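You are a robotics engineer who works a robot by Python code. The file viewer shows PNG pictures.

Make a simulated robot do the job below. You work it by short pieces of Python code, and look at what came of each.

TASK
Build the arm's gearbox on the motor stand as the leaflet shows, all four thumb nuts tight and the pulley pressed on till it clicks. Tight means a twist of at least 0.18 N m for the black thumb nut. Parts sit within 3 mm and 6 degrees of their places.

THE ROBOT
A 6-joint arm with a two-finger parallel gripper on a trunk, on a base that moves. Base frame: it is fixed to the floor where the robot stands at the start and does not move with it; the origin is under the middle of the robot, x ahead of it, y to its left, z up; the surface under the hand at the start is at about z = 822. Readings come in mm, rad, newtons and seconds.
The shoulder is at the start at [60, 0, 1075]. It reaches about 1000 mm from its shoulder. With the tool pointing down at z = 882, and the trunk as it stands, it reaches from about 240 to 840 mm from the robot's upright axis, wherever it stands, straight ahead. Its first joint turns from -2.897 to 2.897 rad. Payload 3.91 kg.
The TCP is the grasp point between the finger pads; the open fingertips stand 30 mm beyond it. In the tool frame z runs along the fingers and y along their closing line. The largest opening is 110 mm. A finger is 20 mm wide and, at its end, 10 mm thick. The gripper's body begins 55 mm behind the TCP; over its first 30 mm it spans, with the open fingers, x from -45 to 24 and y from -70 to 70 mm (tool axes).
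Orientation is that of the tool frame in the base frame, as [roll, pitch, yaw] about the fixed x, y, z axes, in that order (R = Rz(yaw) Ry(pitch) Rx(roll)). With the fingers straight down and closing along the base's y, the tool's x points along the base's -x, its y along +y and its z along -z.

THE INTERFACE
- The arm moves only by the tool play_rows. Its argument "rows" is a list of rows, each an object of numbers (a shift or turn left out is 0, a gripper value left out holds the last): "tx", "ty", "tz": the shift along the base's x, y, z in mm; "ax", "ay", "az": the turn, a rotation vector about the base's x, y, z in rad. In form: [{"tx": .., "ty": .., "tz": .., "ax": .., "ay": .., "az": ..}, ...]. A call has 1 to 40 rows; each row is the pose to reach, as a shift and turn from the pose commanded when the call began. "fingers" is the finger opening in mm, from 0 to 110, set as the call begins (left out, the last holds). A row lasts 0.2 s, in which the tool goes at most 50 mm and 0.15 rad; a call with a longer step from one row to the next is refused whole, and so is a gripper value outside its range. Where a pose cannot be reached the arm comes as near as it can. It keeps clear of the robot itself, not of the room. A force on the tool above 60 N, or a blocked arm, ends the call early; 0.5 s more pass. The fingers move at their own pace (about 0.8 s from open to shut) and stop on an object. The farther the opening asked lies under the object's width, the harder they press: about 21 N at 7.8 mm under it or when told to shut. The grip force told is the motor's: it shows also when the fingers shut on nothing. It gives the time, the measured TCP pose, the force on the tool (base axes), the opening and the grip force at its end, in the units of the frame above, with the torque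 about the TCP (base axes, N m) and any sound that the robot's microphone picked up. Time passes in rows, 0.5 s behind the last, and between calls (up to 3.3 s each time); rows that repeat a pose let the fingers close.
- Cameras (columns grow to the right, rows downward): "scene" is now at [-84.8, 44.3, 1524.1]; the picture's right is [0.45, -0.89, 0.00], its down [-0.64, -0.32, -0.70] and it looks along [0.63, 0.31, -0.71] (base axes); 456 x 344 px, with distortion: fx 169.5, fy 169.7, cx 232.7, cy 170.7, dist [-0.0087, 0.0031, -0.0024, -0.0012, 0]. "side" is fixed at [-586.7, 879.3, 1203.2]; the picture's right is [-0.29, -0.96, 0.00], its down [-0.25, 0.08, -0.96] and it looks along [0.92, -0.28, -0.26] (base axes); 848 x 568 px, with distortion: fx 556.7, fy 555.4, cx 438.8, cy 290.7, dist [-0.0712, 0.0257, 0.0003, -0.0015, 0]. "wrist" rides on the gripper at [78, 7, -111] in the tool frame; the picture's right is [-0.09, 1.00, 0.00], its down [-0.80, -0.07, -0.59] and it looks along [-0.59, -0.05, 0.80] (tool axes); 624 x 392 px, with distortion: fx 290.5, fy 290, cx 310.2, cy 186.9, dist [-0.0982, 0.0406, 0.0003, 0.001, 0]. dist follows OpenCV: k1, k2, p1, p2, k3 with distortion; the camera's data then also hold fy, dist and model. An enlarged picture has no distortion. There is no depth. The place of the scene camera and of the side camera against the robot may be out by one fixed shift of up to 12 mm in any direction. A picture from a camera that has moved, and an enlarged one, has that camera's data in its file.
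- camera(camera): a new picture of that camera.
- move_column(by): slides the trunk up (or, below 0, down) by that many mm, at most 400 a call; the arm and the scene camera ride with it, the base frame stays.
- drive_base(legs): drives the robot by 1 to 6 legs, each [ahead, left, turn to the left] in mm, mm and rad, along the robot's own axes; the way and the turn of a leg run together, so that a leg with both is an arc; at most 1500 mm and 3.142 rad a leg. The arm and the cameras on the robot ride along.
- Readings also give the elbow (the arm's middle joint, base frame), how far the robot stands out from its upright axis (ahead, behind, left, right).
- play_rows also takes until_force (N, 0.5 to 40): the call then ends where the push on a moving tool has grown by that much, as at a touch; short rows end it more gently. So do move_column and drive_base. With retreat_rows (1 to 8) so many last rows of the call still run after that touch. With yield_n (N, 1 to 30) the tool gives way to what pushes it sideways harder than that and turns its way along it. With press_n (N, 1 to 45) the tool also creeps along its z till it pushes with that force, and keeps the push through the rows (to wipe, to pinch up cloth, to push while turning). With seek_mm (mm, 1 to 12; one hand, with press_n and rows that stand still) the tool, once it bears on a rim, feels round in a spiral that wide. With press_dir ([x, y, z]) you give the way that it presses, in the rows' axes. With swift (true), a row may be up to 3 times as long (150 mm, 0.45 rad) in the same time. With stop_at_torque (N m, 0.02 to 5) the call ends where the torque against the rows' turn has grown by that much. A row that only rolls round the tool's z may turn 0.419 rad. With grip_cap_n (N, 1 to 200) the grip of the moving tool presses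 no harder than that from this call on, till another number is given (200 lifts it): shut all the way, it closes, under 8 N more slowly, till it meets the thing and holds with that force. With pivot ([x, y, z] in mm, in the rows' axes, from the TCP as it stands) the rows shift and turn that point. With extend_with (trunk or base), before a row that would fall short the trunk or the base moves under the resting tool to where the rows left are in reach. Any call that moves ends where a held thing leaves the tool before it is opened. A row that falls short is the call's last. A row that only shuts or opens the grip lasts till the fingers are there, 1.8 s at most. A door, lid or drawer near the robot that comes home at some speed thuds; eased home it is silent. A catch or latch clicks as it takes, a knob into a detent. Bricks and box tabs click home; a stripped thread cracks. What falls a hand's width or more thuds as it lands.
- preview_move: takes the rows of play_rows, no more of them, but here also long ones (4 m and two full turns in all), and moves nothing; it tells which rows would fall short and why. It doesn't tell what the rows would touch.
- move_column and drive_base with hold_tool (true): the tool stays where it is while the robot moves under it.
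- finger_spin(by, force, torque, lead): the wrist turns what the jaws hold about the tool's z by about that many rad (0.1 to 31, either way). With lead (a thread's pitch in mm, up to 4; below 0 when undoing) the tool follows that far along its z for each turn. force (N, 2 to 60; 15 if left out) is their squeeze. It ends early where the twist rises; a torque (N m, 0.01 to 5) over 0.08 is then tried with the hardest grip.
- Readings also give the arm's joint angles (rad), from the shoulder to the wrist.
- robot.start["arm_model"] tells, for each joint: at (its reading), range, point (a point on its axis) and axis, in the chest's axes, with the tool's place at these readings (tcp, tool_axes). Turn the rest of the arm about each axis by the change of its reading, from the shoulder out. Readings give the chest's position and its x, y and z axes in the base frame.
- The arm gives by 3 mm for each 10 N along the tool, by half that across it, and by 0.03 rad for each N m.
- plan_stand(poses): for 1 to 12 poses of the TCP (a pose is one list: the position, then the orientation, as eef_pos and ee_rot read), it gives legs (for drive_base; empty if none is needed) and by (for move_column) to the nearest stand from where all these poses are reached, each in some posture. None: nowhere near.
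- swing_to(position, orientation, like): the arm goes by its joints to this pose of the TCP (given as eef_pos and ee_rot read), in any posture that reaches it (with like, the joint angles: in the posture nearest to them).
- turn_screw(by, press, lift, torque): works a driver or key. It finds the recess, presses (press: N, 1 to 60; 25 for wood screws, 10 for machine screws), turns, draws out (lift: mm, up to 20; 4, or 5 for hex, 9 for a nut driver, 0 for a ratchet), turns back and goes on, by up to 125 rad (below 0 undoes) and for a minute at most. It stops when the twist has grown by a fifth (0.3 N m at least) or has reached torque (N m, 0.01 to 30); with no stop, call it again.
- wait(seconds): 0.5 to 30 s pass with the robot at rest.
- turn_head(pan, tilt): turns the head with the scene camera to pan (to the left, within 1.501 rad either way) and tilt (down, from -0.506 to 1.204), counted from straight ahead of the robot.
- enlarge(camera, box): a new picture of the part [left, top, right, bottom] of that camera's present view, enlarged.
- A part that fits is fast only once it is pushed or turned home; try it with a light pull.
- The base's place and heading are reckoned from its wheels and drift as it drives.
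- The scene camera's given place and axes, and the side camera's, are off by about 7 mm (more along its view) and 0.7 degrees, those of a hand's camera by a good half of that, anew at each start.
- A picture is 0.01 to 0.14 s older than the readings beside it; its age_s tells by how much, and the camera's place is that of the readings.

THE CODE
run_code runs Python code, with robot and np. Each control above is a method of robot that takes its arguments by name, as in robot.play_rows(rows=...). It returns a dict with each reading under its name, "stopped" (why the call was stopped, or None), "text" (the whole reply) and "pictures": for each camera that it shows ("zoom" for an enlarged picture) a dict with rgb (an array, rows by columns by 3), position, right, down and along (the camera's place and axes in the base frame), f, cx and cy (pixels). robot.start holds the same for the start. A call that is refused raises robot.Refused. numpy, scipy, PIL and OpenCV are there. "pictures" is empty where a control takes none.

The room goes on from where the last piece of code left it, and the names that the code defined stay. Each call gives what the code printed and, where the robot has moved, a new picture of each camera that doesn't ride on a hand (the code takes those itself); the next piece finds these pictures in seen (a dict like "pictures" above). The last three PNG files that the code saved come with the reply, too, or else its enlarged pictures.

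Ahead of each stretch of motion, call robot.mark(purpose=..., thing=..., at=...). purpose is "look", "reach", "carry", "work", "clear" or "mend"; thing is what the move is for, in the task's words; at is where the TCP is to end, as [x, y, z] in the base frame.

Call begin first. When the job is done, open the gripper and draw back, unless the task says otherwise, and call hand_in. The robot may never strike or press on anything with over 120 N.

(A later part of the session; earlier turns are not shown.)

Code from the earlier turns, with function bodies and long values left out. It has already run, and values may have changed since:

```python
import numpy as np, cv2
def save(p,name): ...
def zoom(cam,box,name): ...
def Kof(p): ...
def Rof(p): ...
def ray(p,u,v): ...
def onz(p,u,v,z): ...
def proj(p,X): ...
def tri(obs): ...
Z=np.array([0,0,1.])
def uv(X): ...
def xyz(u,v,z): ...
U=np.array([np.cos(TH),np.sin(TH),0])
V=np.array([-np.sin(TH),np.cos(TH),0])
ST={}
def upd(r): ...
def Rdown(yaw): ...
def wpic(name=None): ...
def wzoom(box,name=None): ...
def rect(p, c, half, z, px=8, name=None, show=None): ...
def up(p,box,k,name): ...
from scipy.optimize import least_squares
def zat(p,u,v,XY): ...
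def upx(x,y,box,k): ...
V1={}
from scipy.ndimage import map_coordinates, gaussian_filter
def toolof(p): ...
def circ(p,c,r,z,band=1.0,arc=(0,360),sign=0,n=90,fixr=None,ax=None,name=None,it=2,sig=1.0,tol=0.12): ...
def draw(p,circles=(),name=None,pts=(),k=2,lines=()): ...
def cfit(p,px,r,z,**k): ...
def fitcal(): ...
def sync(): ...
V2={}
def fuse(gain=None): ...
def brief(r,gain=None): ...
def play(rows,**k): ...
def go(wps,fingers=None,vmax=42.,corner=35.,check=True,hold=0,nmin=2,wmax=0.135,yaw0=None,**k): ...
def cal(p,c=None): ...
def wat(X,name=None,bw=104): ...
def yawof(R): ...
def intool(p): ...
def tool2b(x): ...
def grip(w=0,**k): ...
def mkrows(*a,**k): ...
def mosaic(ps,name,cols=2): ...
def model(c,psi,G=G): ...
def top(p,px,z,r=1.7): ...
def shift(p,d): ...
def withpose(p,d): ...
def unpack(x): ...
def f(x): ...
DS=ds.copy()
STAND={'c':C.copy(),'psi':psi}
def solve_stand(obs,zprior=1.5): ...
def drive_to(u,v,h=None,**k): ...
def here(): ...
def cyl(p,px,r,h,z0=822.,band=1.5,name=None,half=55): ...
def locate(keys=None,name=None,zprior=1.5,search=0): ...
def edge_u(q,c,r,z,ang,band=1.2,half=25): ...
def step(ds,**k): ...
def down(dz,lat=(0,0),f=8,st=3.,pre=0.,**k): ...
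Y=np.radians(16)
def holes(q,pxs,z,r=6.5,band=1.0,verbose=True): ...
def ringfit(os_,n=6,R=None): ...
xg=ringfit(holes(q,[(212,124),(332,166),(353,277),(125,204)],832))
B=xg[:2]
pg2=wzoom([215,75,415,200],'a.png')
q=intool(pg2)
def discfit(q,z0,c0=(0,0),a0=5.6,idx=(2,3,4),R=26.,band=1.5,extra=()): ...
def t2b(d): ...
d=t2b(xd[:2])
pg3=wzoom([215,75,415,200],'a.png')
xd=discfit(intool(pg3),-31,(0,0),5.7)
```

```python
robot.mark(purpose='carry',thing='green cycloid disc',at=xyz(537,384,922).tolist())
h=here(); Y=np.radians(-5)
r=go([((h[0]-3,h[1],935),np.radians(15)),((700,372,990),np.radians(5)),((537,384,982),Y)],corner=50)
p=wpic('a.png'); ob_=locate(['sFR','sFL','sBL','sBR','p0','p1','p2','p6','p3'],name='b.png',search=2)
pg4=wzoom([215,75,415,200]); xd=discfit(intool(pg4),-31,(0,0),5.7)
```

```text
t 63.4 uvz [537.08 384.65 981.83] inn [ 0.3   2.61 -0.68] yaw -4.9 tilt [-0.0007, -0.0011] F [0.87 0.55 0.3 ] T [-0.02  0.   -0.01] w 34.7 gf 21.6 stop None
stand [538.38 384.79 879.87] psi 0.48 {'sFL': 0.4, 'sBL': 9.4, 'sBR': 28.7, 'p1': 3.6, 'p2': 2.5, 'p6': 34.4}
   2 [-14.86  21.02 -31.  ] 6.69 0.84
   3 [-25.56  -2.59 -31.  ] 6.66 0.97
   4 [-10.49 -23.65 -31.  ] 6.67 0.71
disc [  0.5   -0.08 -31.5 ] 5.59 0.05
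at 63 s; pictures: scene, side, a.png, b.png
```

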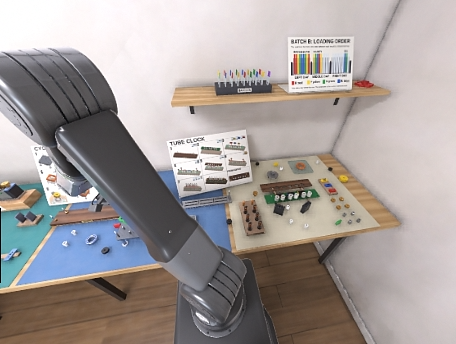

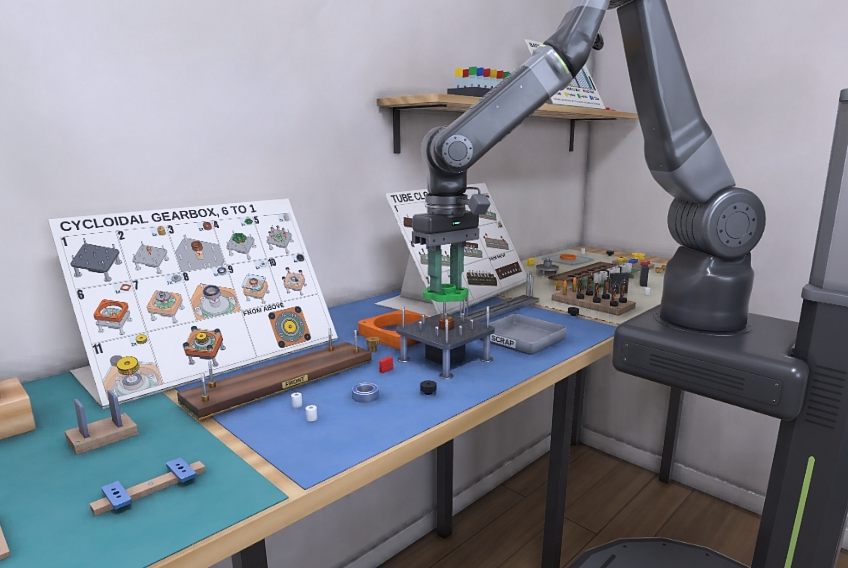

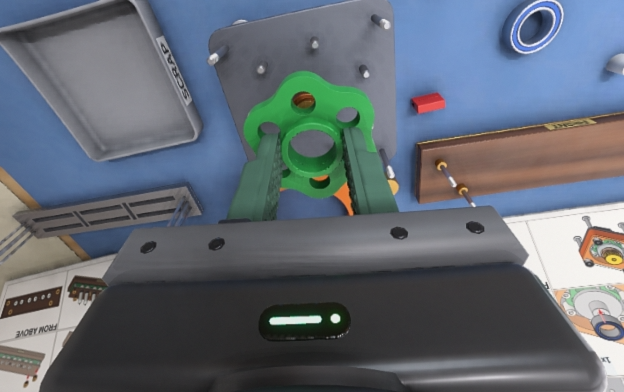

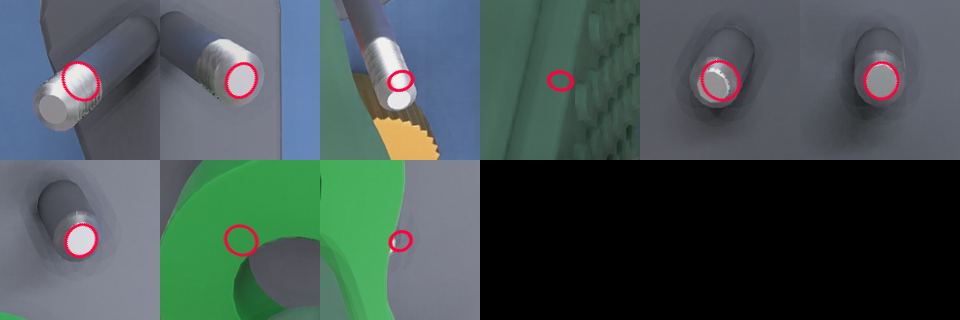

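```python
def topscore(c,X,r,half,px=10):
    im=rect(c,X,half+2.5,X[2],px).astype(np.float32).mean(-1); g=cv2.GaussianBlur(im,(0,0),.9)
    gy,gx=np.gradient(g); m=int(2.5*px); yy,xx=np.mgrid[-m:m+1,-m:m+1]/px; rr=np.hypot(xx,yy)+1e-9
    ins=(rr<r-.35).astype(np.float32); ins/=ins.sum(); mu=cv2.filter2D(g,-1,ins); sd_=np.sqrt(np.maximum(cv2.filter2D(g*g,-1,ins)-mu*mu,0))
    s=0
    for k in range(12):
        ring=np.exp(-((rr-r)/.1)**2)*(np.cos(np.arctan2(yy,xx)-k*np.pi/6)>np.cos(np.pi/12)); ring=(ring/ring.sum()).astype(np.float32)
        e=np.abs(cv2.filter2D(gx,-1,(ring*xx/rr).astype(np.float32))+cv2.filter2D(gy,-1,(ring*yy/rr).astype(np.float32))); s=s+np.minimum(e,5)/60
    return (s*np.exp(-sd_/6))[m:-m,m:-m]
RT={'s':1.5,'p':1.85}
def locate(keys=None,name=None,zprior=1.5,search=4,ymax=205):
    M=model(STAND['c'],STAND['psi']); full=cal(wpic()); F=[]; px=10; half=search+3
    for k in (keys or M):
        q=proj(full,xyz(*M[k]))[0]
        if not(6<q[0]<618 and 5<q[1]<ymax): continue
        p=wat(M[k]); c=cal(p); r=RT[k[0]] if k!='sh' else 1.42; d=M[k]-uv(c['position']); S=topscore(c,M[k],r,half)
        F.append((k,p,c,r,d[:2]/d[2],S,cv2.dilate(S,np.ones((5,5)))))
    g=np.arange(-search,search+.01,.1); du,dv=np.meshgrid(g,g,indexing='ij'); best=(-1,)
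    for dz in np.arange(-3,3.01,.5):
        t=sum(map_coordinates(f[6],[(half-(du-dz*f[4][0]))*px-.5,(half-(dv-dz*f[4][1]))*px-.5],order=1) for f in F)-0.01*dz*dz
        i=np.unravel_index(t.argmax(),t.shape)
        if t[i]>best[0]: best=(t[i],du[i],dv[i],dz)
    obs=[];ims=[]
    for k,p,c,r,sl,S,_ in F:
        i=int(round((half-(best[1]-best[3]*sl[0]))*px-.5)); j=int(round((half-(best[2]-best[3]*sl[1]))*px-.5)); w=S[max(i-7,0):i+8,max(j-7,0):j+8]; a,b=np.unravel_index(w.argmax(),w.shape)
        X=M[k]+[half-(max(i-7,0)+a+.5)/px,half-(max(j-7,0)+b+.5)/px,0]; ok=w.max()>.35
        if ok:
            try:
                o=circ(c,X,r,X[2],band=.25,n=40,sig=.8,it=1)
                if o['inl']>.7 and np.linalg.norm(o['c']-X)<.2: X=o['c']
            except Exception: pass
            obs.append((p,k,proj(c,xyz(*X))[0]))
        x,y=proj(c,xyz(*X))[0]; im=np.pad(draw(c,[(X,r)] if ok else [],k=1),((60,60),(60,60),(0,0))); x=int(np.clip(x,0,623));y=int(np.clip(y,0,387)); ims.append(im[y:y+120,x:x+120])
    if name: mosaic(ims,name,cols=6)
    if len(obs)<2: print('only',[o[1] for o in obs]); return obs
    solve_stand(obs,zprior); return obs
STAND['c'][2]=881.2
ob_=locate(name='b.png')
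```

```text
stand [537.91 384.27 882.28] psi 0.37 {'sFR': 0.7, 'sFL': 0.6, 'sBL': 0.3, 'p0': 0.6, 'p1': 0.6, 'p2': 0.8}
at 63 s; pictures: b.png
```

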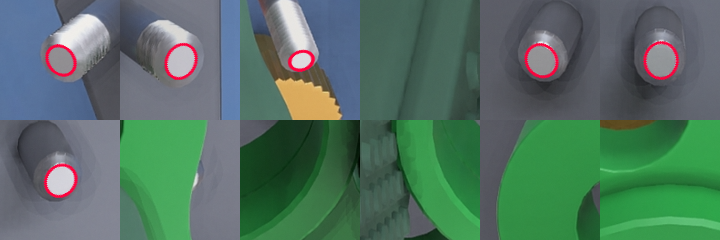

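```python
Y=STAND['psi']-np.radians(5.6)
T=STAND['c'][:2]+[-0.15,-2.85]-t2b(xd[:2]); zp=STAND['c'][2]
r=go([((*T,965),Y),((*T,zp+41.5+18.5),Y)],vmax=20)
ph=wzoom([250,112,374,190],'a.png'); q=intool(ph)
ob_=locate(['sFR','sFL','p0','p1','p2','sh'],name='b.png',search=2)
zs=zoom('side',[410,285,485,340],'c.png')
```

```text
t 64.7 uvz [537.1  381.72 942.23] inn [-0.68  0.73 -0.17] yaw -5.24 tilt [-0.0011, 0.0018] F [-0.22  0.23  0.1 ] T [0.01 0.   0.  ] w 34.7 gf 20.6 stop None
stand [537.13 385.06 882.83] psi 0.61 {'sFR': 0.1, 'sFL': 0.2, 'p0': 0.2, 'p1': 1.3, 'p2': 0.9, 'sh': 0.7}
at 65 s; pictures: scene, side, a.png, b.png, c.png
```

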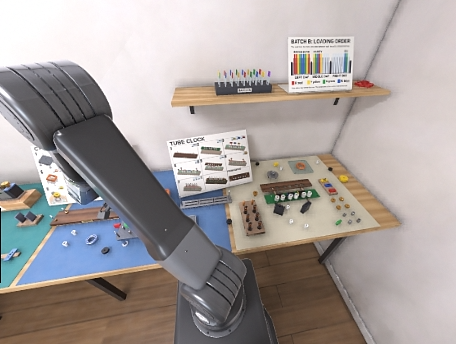

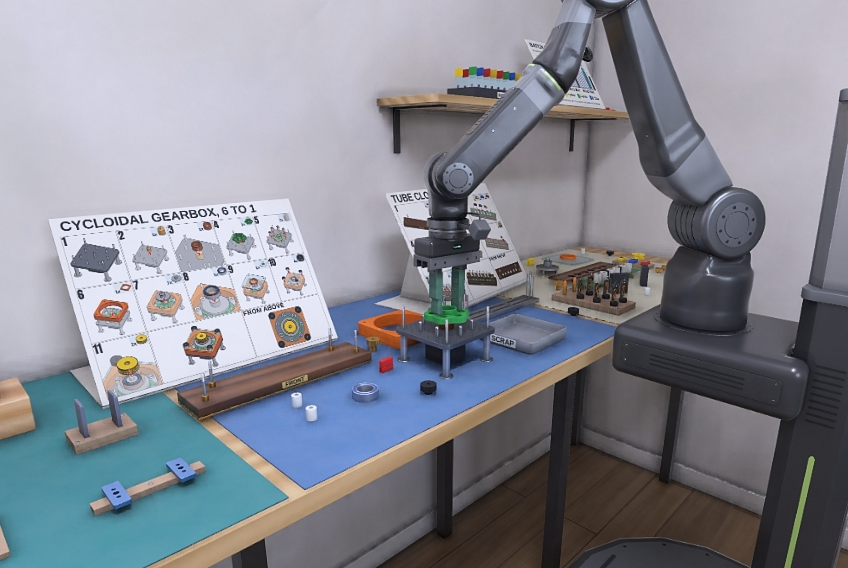

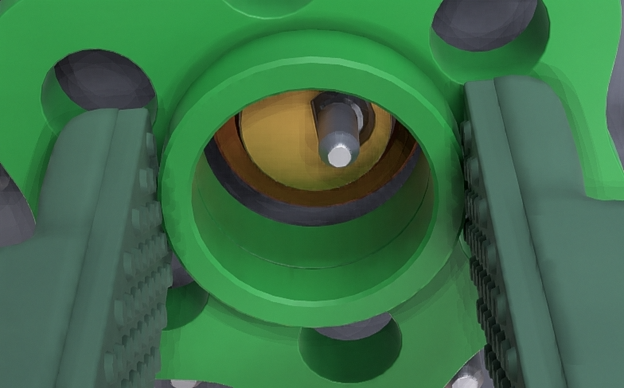

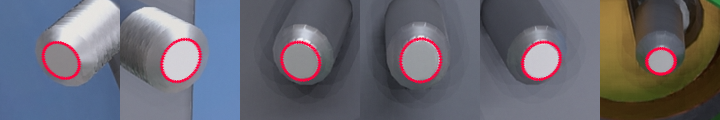

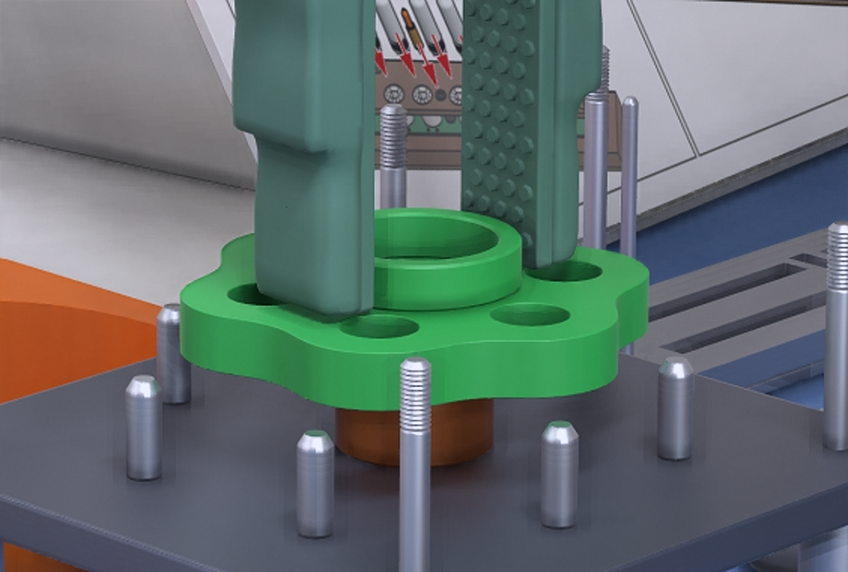

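```python
zt=STAND['c'][2]+15.6-here()[2]
ob=circ(q,(0,0),13.3,zt,band=1.5,arc=(-65,65),fixr=13.3); print('bush',ob['c'],ob['inl'])
oe2=circ(q,(0,0),9.3,zt+2.4,band=1.,arc=(-80,80),fixr=9.3); print('ecc',oe2['c'],oe2['inl'])
od=circ(q,(0.5,0),14.2,-41.5,band=1.,arc=(-60,60)); print('bore bottom',od['c'],od['r'],od['inl'])
xd=discfit(intool(wzoom([215,75,415,200])),-31.4,(0.5,0),5.6)
print('by stand',STAND['c'][:2]+[-.15,-2.85]-here()[:2]-t2b(xd[:2]),'by bush',t2b(ob['c'][:2]-xd[:2]))
draw(q,[(ob['c'],13.3),(od['c'],od['r']),(oe2['c'],9.3)],'a.png');
```

```text
bush [ -0.38   0.5  -43.8 ] 1.0
ecc [ -0.11   0.47 -41.4 ] 1.0
bore bottom [  0.58  -0.02 -41.5 ] 13.938589823304548 1.0
   2 [-14.68  21.11 -31.4 ] 6.7 0.84
   3 [-25.39  -2.62 -31.4 ] 6.67 0.99
   4 [-10.22 -23.76 -31.4 ] 6.67 0.74
disc [  0.4   -0.03 -31.21] 5.69 0.04
by stand [-0.52  0.55] by bush [-0.73  0.6 ]
at 65 s; pictures: a.png
```

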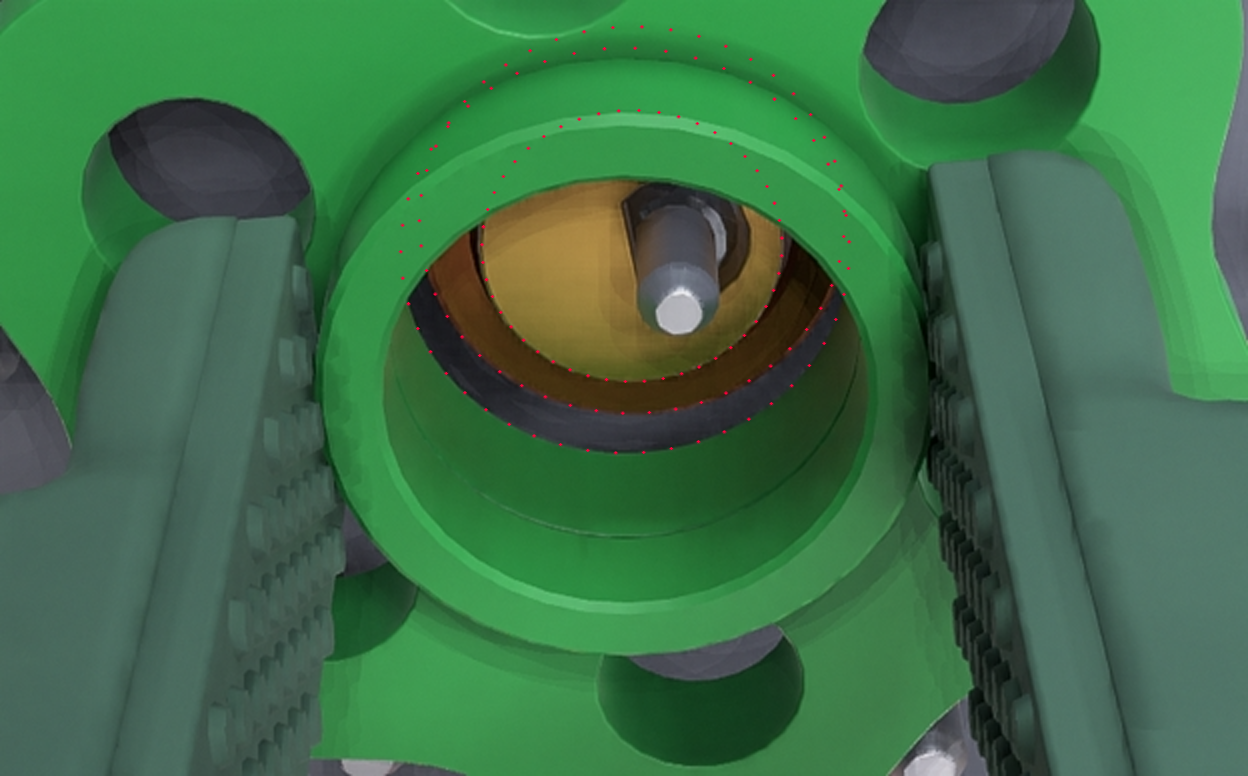

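```python
r=down(19.5,(-0.65,0.55))
zs=zoom('side',[410,290,485,345],'c.png'); ph=wzoom([215,75,415,200],'a.png')
```

```text
t 66.3 uvz [537.   381.59 938.66] inn [ 0.55 -0.68 15.93] yaw -5.21 tilt [-0.0027, 0.0036] F [-0.03  0.58 -0.1 ] T [-0.03 -0.01  0.  ] w 34.7 gf 21.1 stop stopped in row 6: the force on the tool changed by as much as was asked; the commanded pose now lies on the row's line, as far along as the tool got
    ["stopped in row 6: the force on the tool changed by as much as was asked; the commanded pose now lies on the row's line, as far along as the tool got"]
at 66 s; pictures: scene, side, c.png, a.png
```

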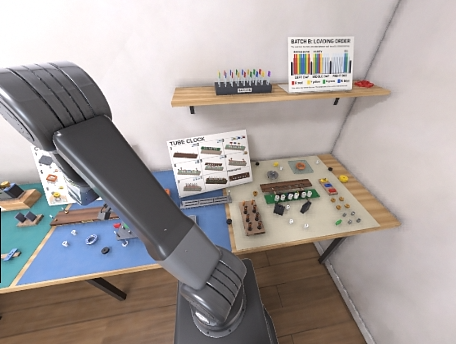

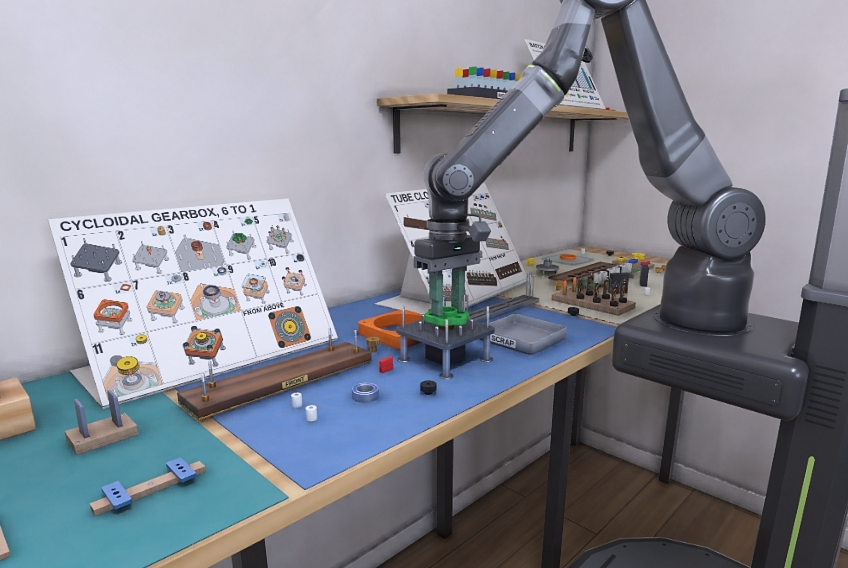

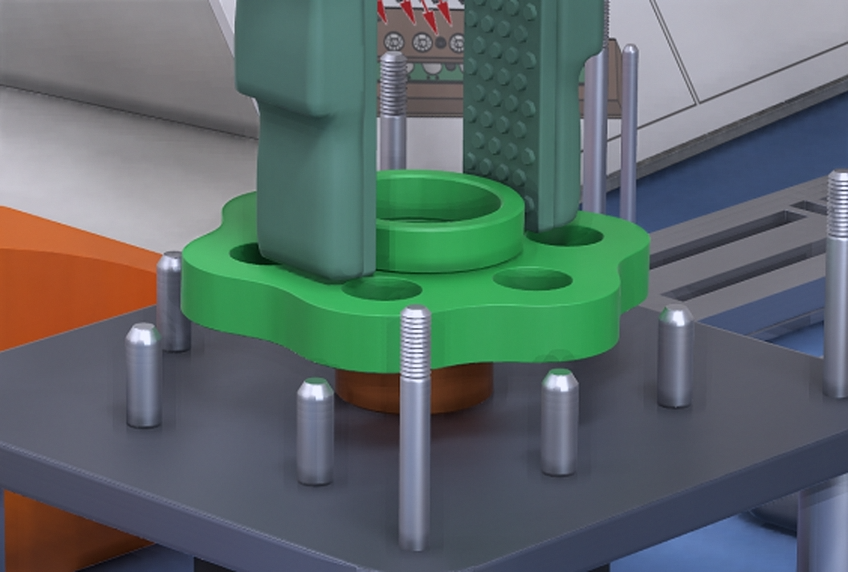

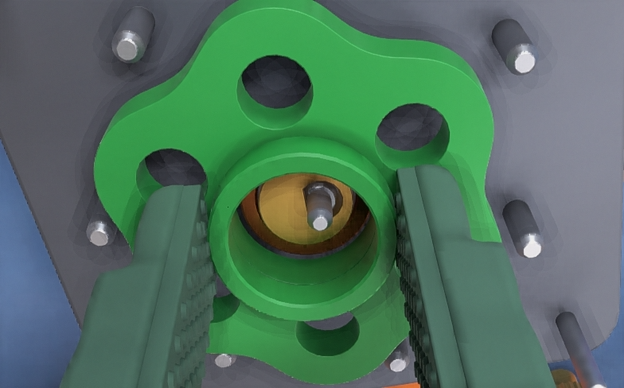

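```python
ph=wzoom([250,112,374,190]); q=intool(ph)
ob_=locate(['sFR','sFL','p0','p1','p2','p3','p6','sh'],search=2)
zt=STAND['c'][2]+15.6-here()[2]; print(zt)
ob=circ(q,(0,0),13.3,zt,band=1.,arc=(-65,65),fixr=13.3); print('bush',ob['c'],ob['inl'])
oe2=circ(q,(0,0),9.3,zt+2.4,band=1.,arc=(-100,100),fixr=9.3); print('ecc',oe2['c'],oe2['inl'])
xd=discfit(intool(wzoom([215,75,415,200])),-31.4,(0.5,0),5.6)
print('by stand',STAND['c'][:2]+[-.15,-2.85]-here()[:2]-t2b(xd[:2]),'by bush',t2b(ob['c'][:2]-xd[:2]))
draw(q,[(ob['c'],13.3),(oe2['c'],9.3)],'a.png'); up(ph,(180,70,450,260),4,'b.png')
```

```text
stand [537.51 384.95 881.94] psi 0.59 {'sFR': 0.4, 'sFL': 0.7, 'p0': 0.2, 'p1': 1.1, 'p2': 1.0, 'p3': 0.7, 'p6': 0.1, 'sh': 0.7}
-41.122136267446194
bush [  0.31   0.53 -41.12] 0.90625
ecc [  0.39   0.51 -38.72] 1.0
   2 [-14.67  21.1  -31.4 ] 6.75 0.82
   3 [-25.47  -2.71 -31.4 ] 6.64 0.93
   4 [-10.19 -23.74 -31.4 ] 6.68 0.76
disc [  0.37  -0.04 -31.17] 5.75 0.32
by stand [0.   0.58] by bush [-0.01  0.57]
at 66 s; pictures: a.png, b.png
```

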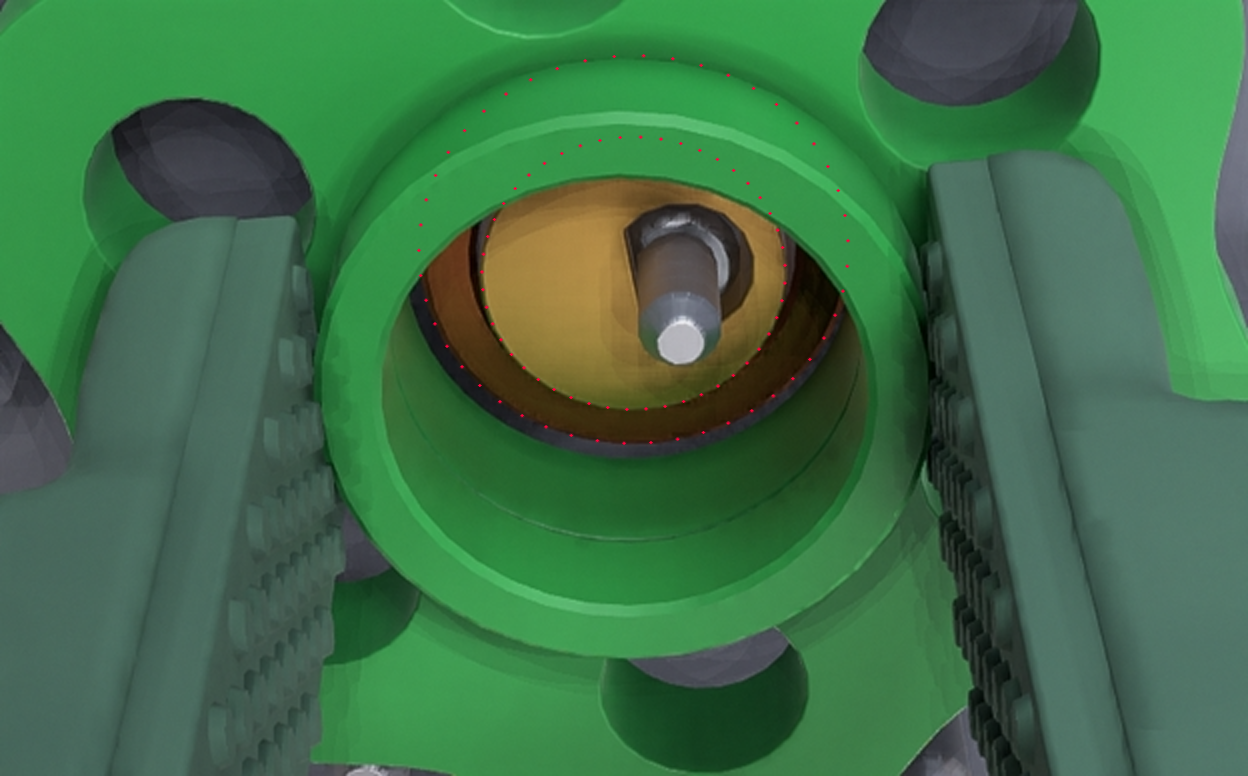

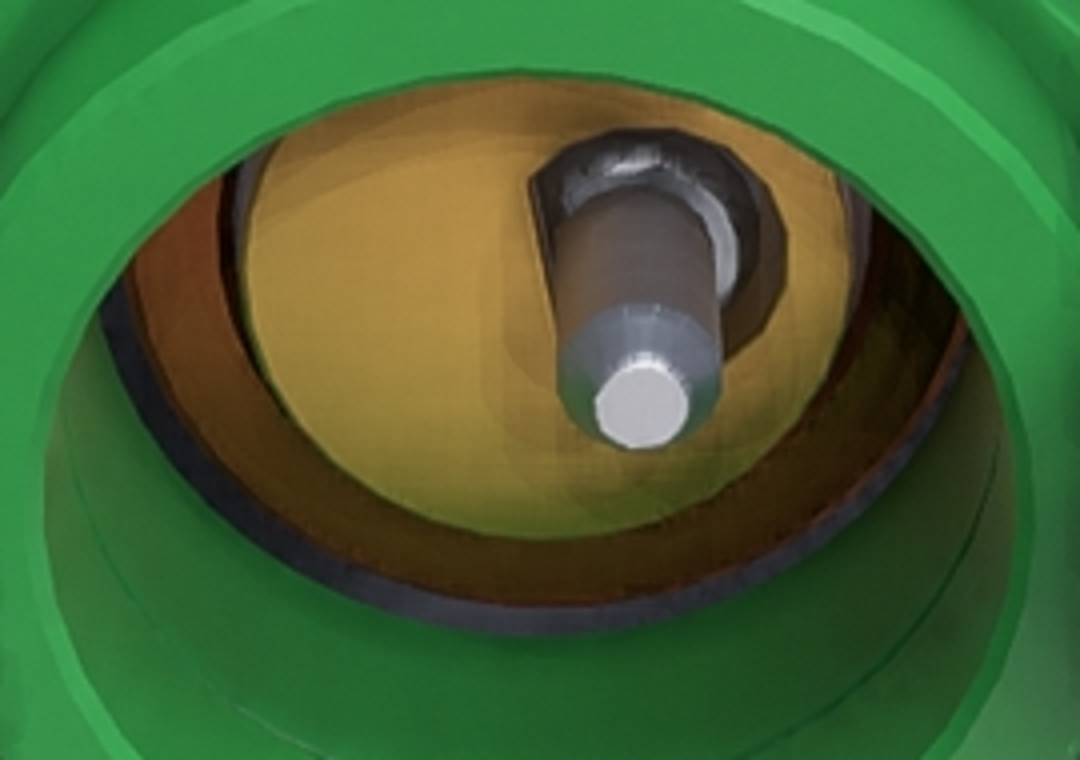

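```python
def seek(f=8,w=2,n=2,**k):
    r=play([dict(tx=0.)]*n,press_n=float(f),seek_mm=float(w),**k); return r
r=seek(8,2); print(r['text'])
zs=zoom('side',[410,290,485,345],'c.png'); ph=wzoom([215,75,415,200],'a.png')
```

```text
t 70.2 uvz [535.44 383.   921.98] inn [ -1.56   1.41 -16.69] yaw -5.42 tilt [-0.0011, -0.0072] F [-0.58  0.2  -1.  ] T [0.01 0.02 0.01] w 34.7 gf 20.7 stop stopped in row 2: it sank and bears again, or is held from two sides; the commanded pose is now the measured one
    ['mean force: [0.46, -0.14, 4.0]', 'the tool went since the first touch: [-0.8, 0.5, -16.0]', 'stopped in row 2: it sank and bears again, or is held from two sides; the commanded pose is now the measured one']
time: 70.2
eef_pos: [287.9, 592.3, 921.3]
ee_rot: [-3.134, -0.002, -2.74]
wrist_force: [-0.6, -0.1, -1.0]
mean force: [0.46, -0.14, 4.0]
torque: [0.0, 0.02, 0.01]
width: 34.7
finger_force: 20.7
joint angles: [-0.92, 0.728, 0.0, 1.684, -0.003, 0.735, 1.03]
elbow: [193.8, 400.9, 1429.6]
joints allow a turn about the tool's z of: [1.92, -4.014]
the tool went since the first touch: [-0.8, 0.5, -16.0]
trunk travel left (down, up): [-490.0, 50.0]
robot x, y, heading: [107.9, 127.7, 0.509]
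stands out: [436.0, 280.0, 421.0, 280.0]
chest position: [109.8, 126.9, 1075.4]
chest axes: [[0.8725, 0.4886, -0.0006], [-0.4886, 0.8725, -0.0013], [-0.0001, 0.0015, 1.0]]
head pan, tilt: [-0.148, 0.723]
stopped in row 2: it sank and bears again, or is held from two sides; the commanded pose is now the measured one
at 70 s; pictures: scene, side, c.png, a.png
```

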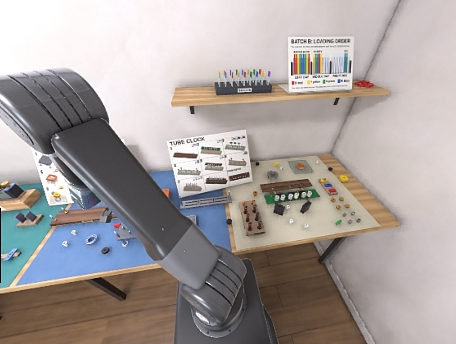

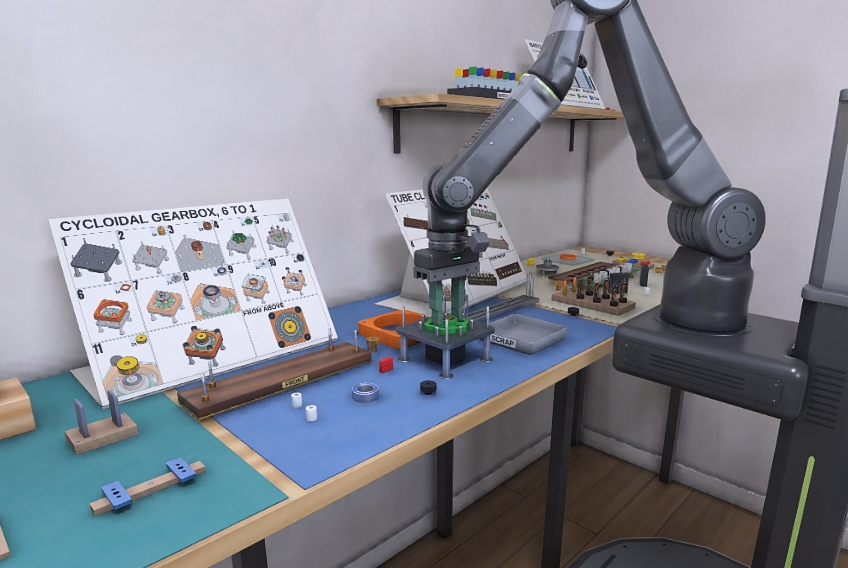

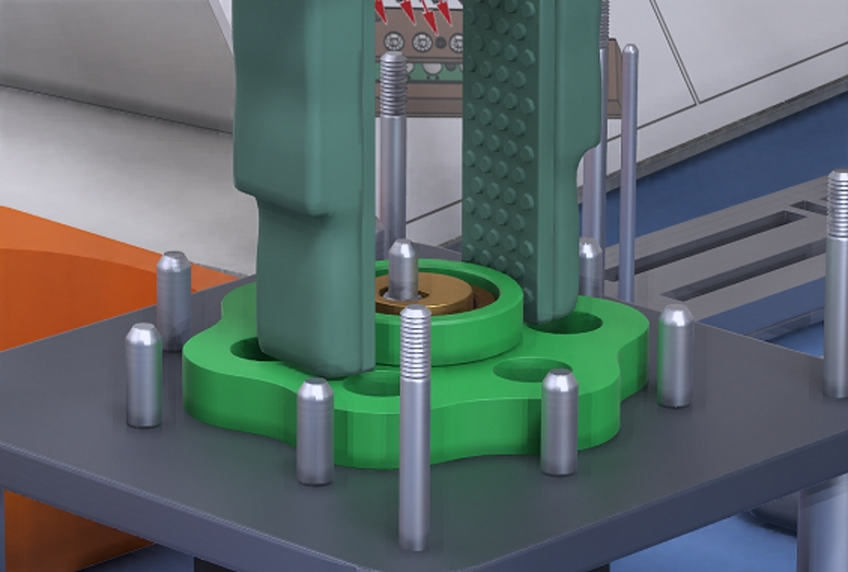

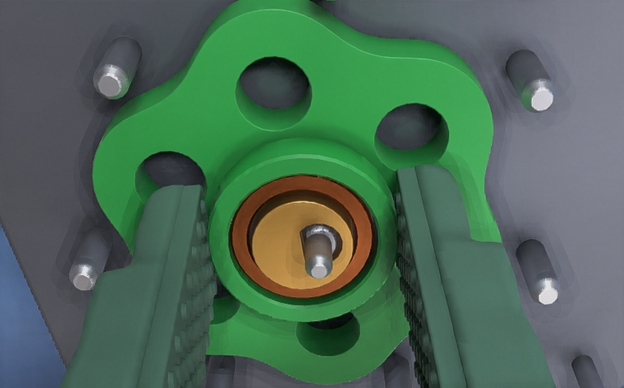

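```python
ob_=locate(['sFR','sFL','p0','p1','p2','p3','p6','sh'],search=2)
pd_=wzoom([205,60,425,200]); q=cal(pd_)
xd=discfit(q,STAND['c'][2]+10,STAND['c'][:2]+[0,-3],0.5)
print('disc - stand',xd[:3]-STAND['c'],np.degrees(xd[3]-STAND['psi']))
M=model(STAND['c'],STAND['psi'])
def outline(q,xd,angs):
    return [edge_u(q,xd[:2],37.5+3*np.cos(6*(np.radians(a)-xd[3]))*1,xd[2],a,band=2,half=.5) for a in angs]
print(np.round(outline(q,xd,range(120,241,10)),2))
draw(q,[((*M['p%d'%i][:2],xd[2]),7.3) for i in range(7)],'a.png');
```

```text
stand [536.58 385.52 881.53] psi 0.5 {'sFR': 0.2, 'sFL': 0.1, 'p0': 0.7, 'p1': 1.7, 'p2': 1.5, 'p3': 1.3, 'p6': 0.4, 'sh': 0.6}
   2 [522.22 404.93 891.53] 6.67 0.86
   3 [509.66 382.28 891.53] 6.62 0.96
   4 [523.08 359.99 891.53] 6.66 0.72
disc [535.77 382.69 891.24] 1.05 0.17
disc - stand [-0.81 -2.83  9.71] 0.5479506551921044
[40.73 39.73 36.88 34.68 36.02 39.16 40.52 39.61 36.63 34.56 36.02 39.16 40.57]
at 70 s; pictures: a.png
```

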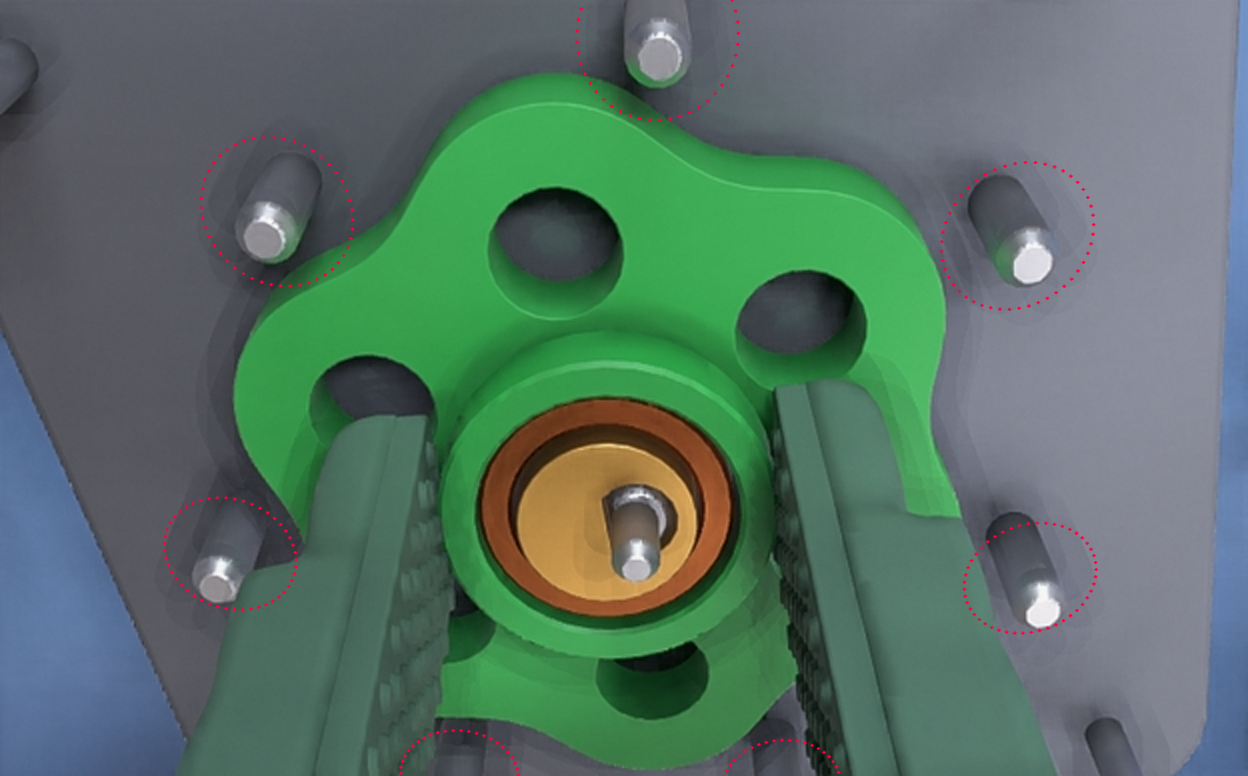

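```python
qv=cal(V2['w']); o=circ(qv,(510.2,678),7.5,839.3,band=.7,arc=(60,230)); print('roller outer',o)
qv=cal(V1['w']); o=circ(qv,(510.2,678),7.5,839.3,band=.7); print('roller outer',o); o=circ(qv,(510.2,678),3.3,839.3,band=.4); print('roller bore',o)
angs=np.arange(150,211,2.); rr=np.array(outline(q,xd,angs)); 
A=np.radians(angs)-xd[3]; co=np.linalg.lstsq(np.c_[[np.cos(6*k*A) for k in range(4)]].T,rr,rcond=None)[0]; print(co)
def gaps(dc,da):
    t=np.linspace(0,2*np.pi,1440); R_=sum(co[k]*np.cos(6*k*t) for k in range(4)); P_=np.array(dc)+R_[:,None]*np.c_[np.cos(t+da),np.sin(t+da)]
    return np.array([np.linalg.norm(P_-46*np.array([np.cos(a),np.sin(a)]),axis=1).min() for a in np.radians(-90-(np.arange(7)+1)*360/7)])
print(gaps((0,-3),0),gaps((-.81,-2.83),np.radians(.55)))
```

```text
roller outer {'c': array([510.71, 678.39, 839.3 ]), 'r': np.float64(7.47784429170915), 'rms': 0.05036216143707263, 'inl': 0.9761904761904762, 'px': array([290.54, 198.45])}
roller outer {'c': array([510.1 , 677.86, 839.3 ]), 'r': np.float64(7.514204292957848), 'rms': 0.029708108430671166, 'inl': 0.9222222222222223, 'px': array([320.05,  77.91])}
roller bore {'c': array([510.09, 677.86, 839.3 ]), 'r': np.float64(3.372719926926031), 'rms': 0.02057347696019892, 'inl': 0.8888888888888888, 'px': array([320.08,  77.95])}
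[37.78  3.03 -0.22 -0.06]
[8.46 8.48 8.44 8.43 8.48 8.46 8.41] [7.88 7.87 8.09 8.5  8.9  9.13 8.57]
at 70 s; pictures: none, as the robot has not moved
```

```python
def fitshape(q,edges,c0,search=15.,name=None,zs=(0.,),cap=12.,verbose=True,fine=.08,mask=None):
    """edges: (r,z,part[,half]) with part in all/near/far; best level shift of the whole set of circles"""
    im=np.asarray(q['rgb']).astype(np.float32); c0=np.array(c0[:2],float); cam=uv(q['position'])
    def grads(s):
        g=cv2.GaussianBlur(im,(0,0),s); return cv2.Sobel(g,cv2.CV_32F,1,0,ksize=3)/8*s,cv2.Sobel(g,cv2.CV_32F,0,1,ksize=3)/8*s
    a0=np.arctan2(cam[1]-c0[1],cam[0]-c0[0]); P_=[];N_=[]
    for e in edges:
        r,z,part=e[:3]; hf=np.radians(e[3] if len(e)>3 else 70)
        a={'all':np.linspace(0,2*np.pi,48,endpoint=False),'near':a0+np.linspace(-hf,hf,24),'far':a0+np.pi+np.linspace(-hf,hf,24)}[part]
        P_.append(np.c_[r*np.cos(a),r*np.sin(a),np.full(len(a),z)]); N_.append(np.c_[-np.sin(a),np.cos(a),np.zeros(len(a))])
    P_=np.vstack(P_);N_=np.vstack(N_); Bm=np.array([U,V,Z]); Rc=Rof(q)
    def pr(X):
        c=(X@Bm-q['position'])@Rc; return c[...,:2]/c[...,2:]*q['f']+[q['cx'],q['cy']]
    def score(C,gx,gy):
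        X=C[:,None,:]+P_[None]; a=pr(X); t=pr(X+.2*N_[None])-a; t/=np.linalg.norm(t,axis=-1,keepdims=True)
        mx,my=a[...,0].astype(np.float32),a[...,1].astype(np.float32)
        v=np.linalg.norm(cv2.remap(gx,mx,my,cv2.INTER_LINEAR)*-t[...,1:2]+cv2.remap(gy,mx,my,cv2.INTER_LINEAR)*t[...,0:1],axis=-1)
        return (v/(v+cap)).mean(1)
    ppm=q['f']/np.linalg.norm(cam-[*c0,edges[0][1]]); c=np.r_[c0,0.]
    for half,st,s,zz in ((search,.4,max(.35*ppm,1.),(0.,)),(1.2,fine,1.0,zs)):
        if half<=0: continue
        g=np.arange(-half,half+1e-6,st); gx,gy=grads(s); best=(-1,)
        for dz in zz:
            sl=(c[:2]-cam[:2])/(edges[0][1]-cam[2])
            C=np.array([[c[0]+a+dz*sl[0],c[1]+b+dz*sl[1],dz] for a in g for b in g]); S=np.concatenate([score(C[i:i+20000],gx,gy) for i in range(0,len(C),20000)])
            if S.max()>best[0]: best=(S.max(),C[S.argmax()])
        c=best[1]
    if verbose: print('shape',c,'score',round(float(best[0]),2))
    im2=draw(q,[((c[0],c[1],e[1]+c[2]),e[0]) for e in edges],name,k=1)
    return c,best[0],im2
def ROL(z0): return [(7.5,z0+17.5,'all'),(7.5,z0+.4,'near'),(3.4,z0+17.6,'near',80)]
r=step([(0.7,-0.1,0)]*2)
robot.mark(purpose='clear',thing='green cycloid disc',at=xyz(*here()[:2],975).tolist())
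r=grip(47)
robot.mark(purpose='reach',thing='white roller 1',at=xyz(562,672,863).tolist())
h=here(); Y=np.radians(10)
r=go([((h[0],h[1],990),0),((550,600,975),Y),((562,672,915),Y)],fingers=36,corner=40)
p=wpic('a.png'); pr_=wat((562,672,832)); c,s_,_=fitshape(cal(pr_),ROL(822),(562,672),name='b.png')
```

```text
t 70.6 uvz [536.33 383.06 921.95] inn [ 0.38  0.31 -0.04] yaw -5.39 tilt [-0.0014, -0.0054] F [-0.64  0.92  1.4 ] T [0.06 0.02 0.05] w 34.7 gf 21.3 stop None
t 71.4 uvz [536.47 383.06 921.96] inn [0.41 0.01 0.01] yaw -5.37 tilt [-0.0015, -0.0041] F [-0.68 -0.2   1.8 ] T [0.08 0.02 0.02] w 47.2 gf 0.1 stop None
    ['mean force: [-0.37, 0.04, 1.84]']
t 74.1 uvz [562.58 672.12 914.86] inn [ 2.34  0.48 -0.58] yaw 9.86 tilt [-0.0001, -0.0] F [-0.03 -0.89  0.9 ] T [-0.01 -0.    0.  ] w 36.1 gf 0.1 stop None
shape [563.64 669.88   0.  ] score 0.73
at 74 s; pictures: scene, side, a.png, b.png
```

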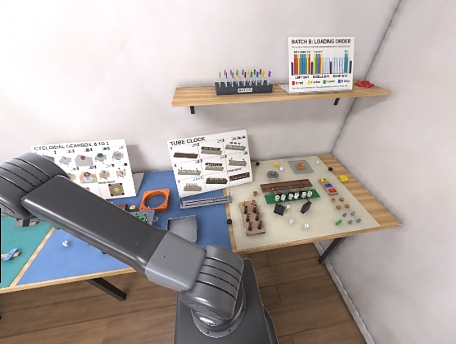

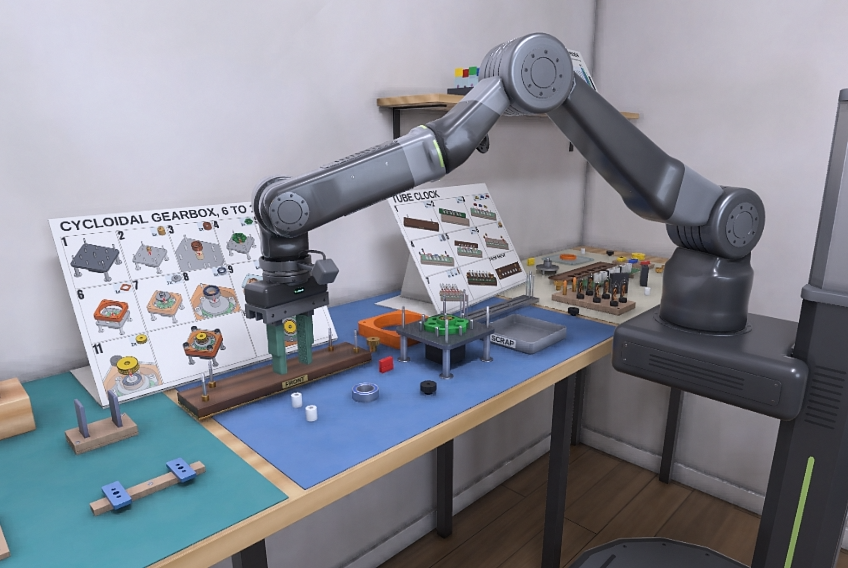

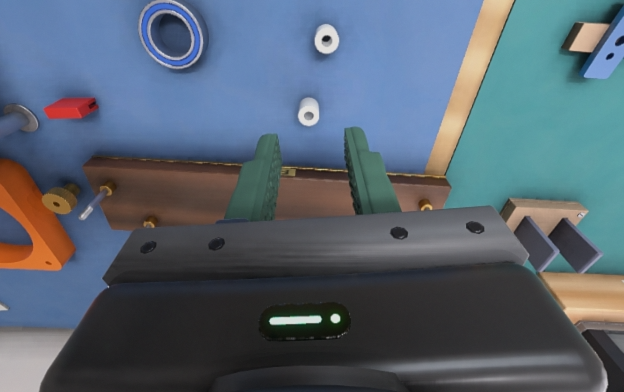

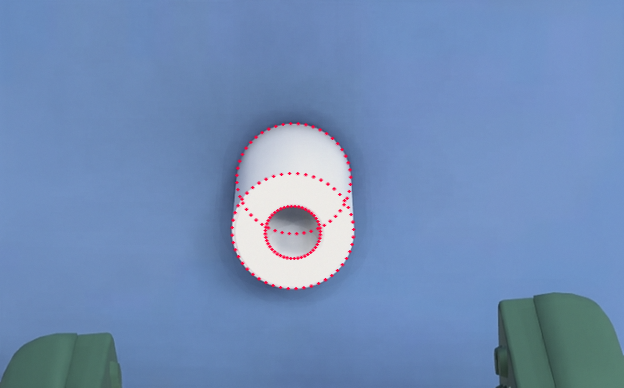

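```python
def inhand(E,z0,c0=(0,0),search=6.,name=None,zs=(0.,),box=(258,112,362,177)):
    q=intool(wzoom(box)); return fitshape(q,E(z0),c0,search=search,name=name,zs=zs)
def take(E,c,zt,Y,tol=2.5,minscore=.5,box=(258,112,362,177),name='a.png',w=0,via=None):
    h=here(); r=go([((c[0],c[1],via or (h[2]+zt)/2+3),Y),((c[0],c[1],zt),Y)],vmax=22)
    z0=822-here()[2]; ci,s_,_=inhand(E,z0,box=box,name=name)
    if s_<minscore or np.hypot(*ci[:2])>tol: print('NOT BETWEEN THE FINGERS'); return None
    r=grip(w); ci,s_,_=inhand(E,z0,search=3,box=box,name=name); return np.r_[ci[:2],z0]
w2c,_,_=fitshape(cal(wat((510,677,832))),ROL(822),(510,677))
H=take(ROL,c,863.3,Y); print(H)
```

```text
shape [513.08 677.12   0.  ] score 0.76
t 75.5 uvz [563.66 669.97 863.24] inn [ 0.1   0.34 -0.23] yaw 10.1 tilt [-0.0003, -0.0] F [-0.2  -0.58 -0.2 ] T [-0.03 -0.03  0.  ] w 36.1 gf 0.0 stop None
shape [ 0.72 -0.48  0.  ] score 0.7
t 76.2 uvz [563.81 670.01 863.19] inn [ 0.59  0.19 -0.2 ] yaw 10.16 tilt [-0.0005, -0.0006] F [-0.7   0.38  0.1 ] T [0.01 0.03 0.  ] w 13.3 gf 21.1 stop None
    ['mean force: [-0.37, 0.0, 0.35]']
shape [0.76 0.04 0.  ] score 0.64
[  0.76   0.04 -41.24]
at 76 s; pictures: scene, side, a.png
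```

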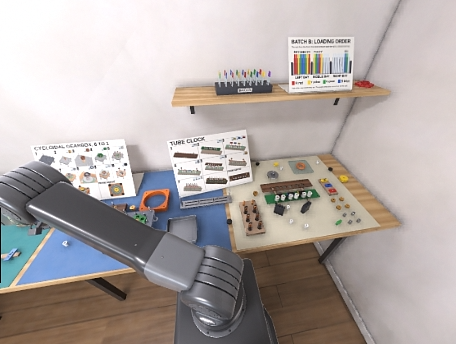

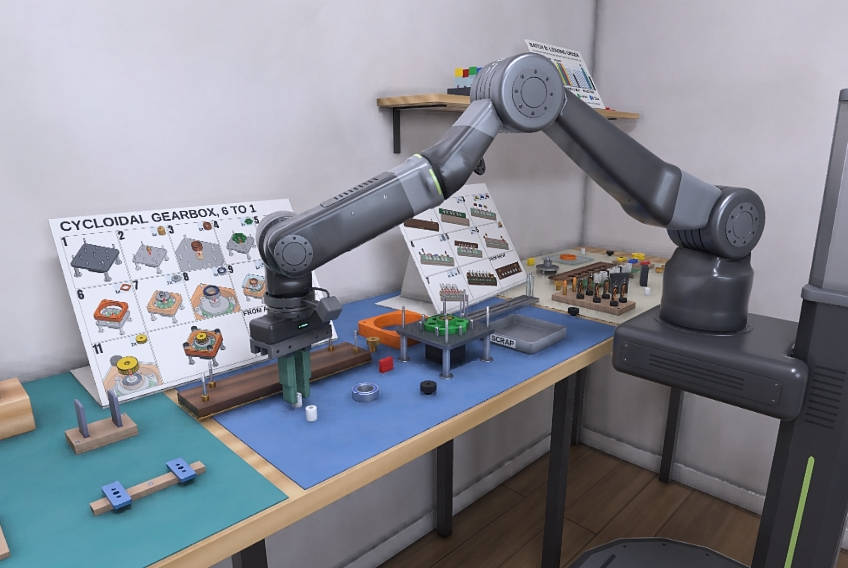

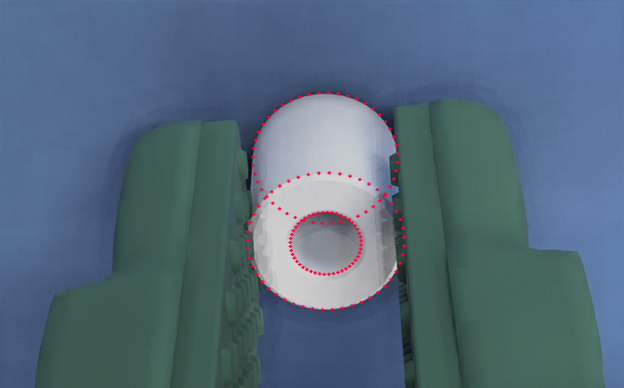

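```python
def pinpos(k): return model(STAND['c'],STAND['psi'])[k]
def rot2(d,y): return np.array([d[0]*np.cos(y)-d[1]*np.sin(y),d[0]*np.sin(y)+d[1]*np.cos(y)])
def over_pin(k,H,Y,pre,gap=5.,ztop=985,corner=45):
    P_=pinpos(k); T=P_[:2]-rot2(H[:2],Y)
    return go(pre+[((*T,ztop),Y),((*T,P_[2]+gap-H[2]),Y)],corner=corner)
def aim_pin(k,H,name='a.png',search=3):
    obs=locate(name='b.png',search=search)
    ci,s_,im=inhand(ROL,H[2],H[:2],search=1.5); P_=pinpos(k)
    d=P_[:2]-here()[:2]-t2b(ci[:2]); gap=here()[2]+H[2]-P_[2]; print('offset',d,'gap',round(gap,2))
    sdv=zoom('side',[395,280,500,350]); mosaic([im,cv2.resize(sdv['rgb'],(576,388))],name); return d,gap
robot.mark(purpose='carry',thing='white roller 1',at=xyz(*pinpos('p3')[:2],923).tolist())
h=here(); r=over_pin('p3',H,Y,[((h[0],h[1],950),Y),((h[0]-3,h[1]-110,990),Y)])
d,gap=aim_pin('p3',H); p=wpic('c.png')
```

```text
t 78.8 uvz [555.39 426.72 944.74] inn [-0.18 -0.98 -0.15] yaw 10.08 tilt [-0.0004, -0.0009] F [-0.38 -0.7  -0.7 ] T [ 0.04 -0.01 -0.01] w 13.2 gf 21.4 stop None
stand [537.46 386.61 881.76] psi 0.31 {'sFL': 1.9, 'sBR': 0.6, 'p0': 0.5, 'p1': 1.0, 'p2': 0.5, 'p5': 0.3, 'p6': 0.5, 'sh': 0.4}
shape [0.78 0.06 0.  ] score 0.64
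offset [1.05 1.24] gap 4.74
Traceback (most recent call last):
  File "code67", line 14, in <module>
    d,gap=aim_pin('p3',H); p=wpic('c.png')
          ~~~~~~~^^^^^^^^
  File "code67", line 11, in aim_pin
    sdv=zoom('side',[395,280,500,350]); mosaic([im,cv2.resize(sdv['rgb'],(576,388))],name); return d,gap
TypeError: zoom() missing 1 required positional argument: 'name'
at 79 s; pictures: scene, side, b.png
```

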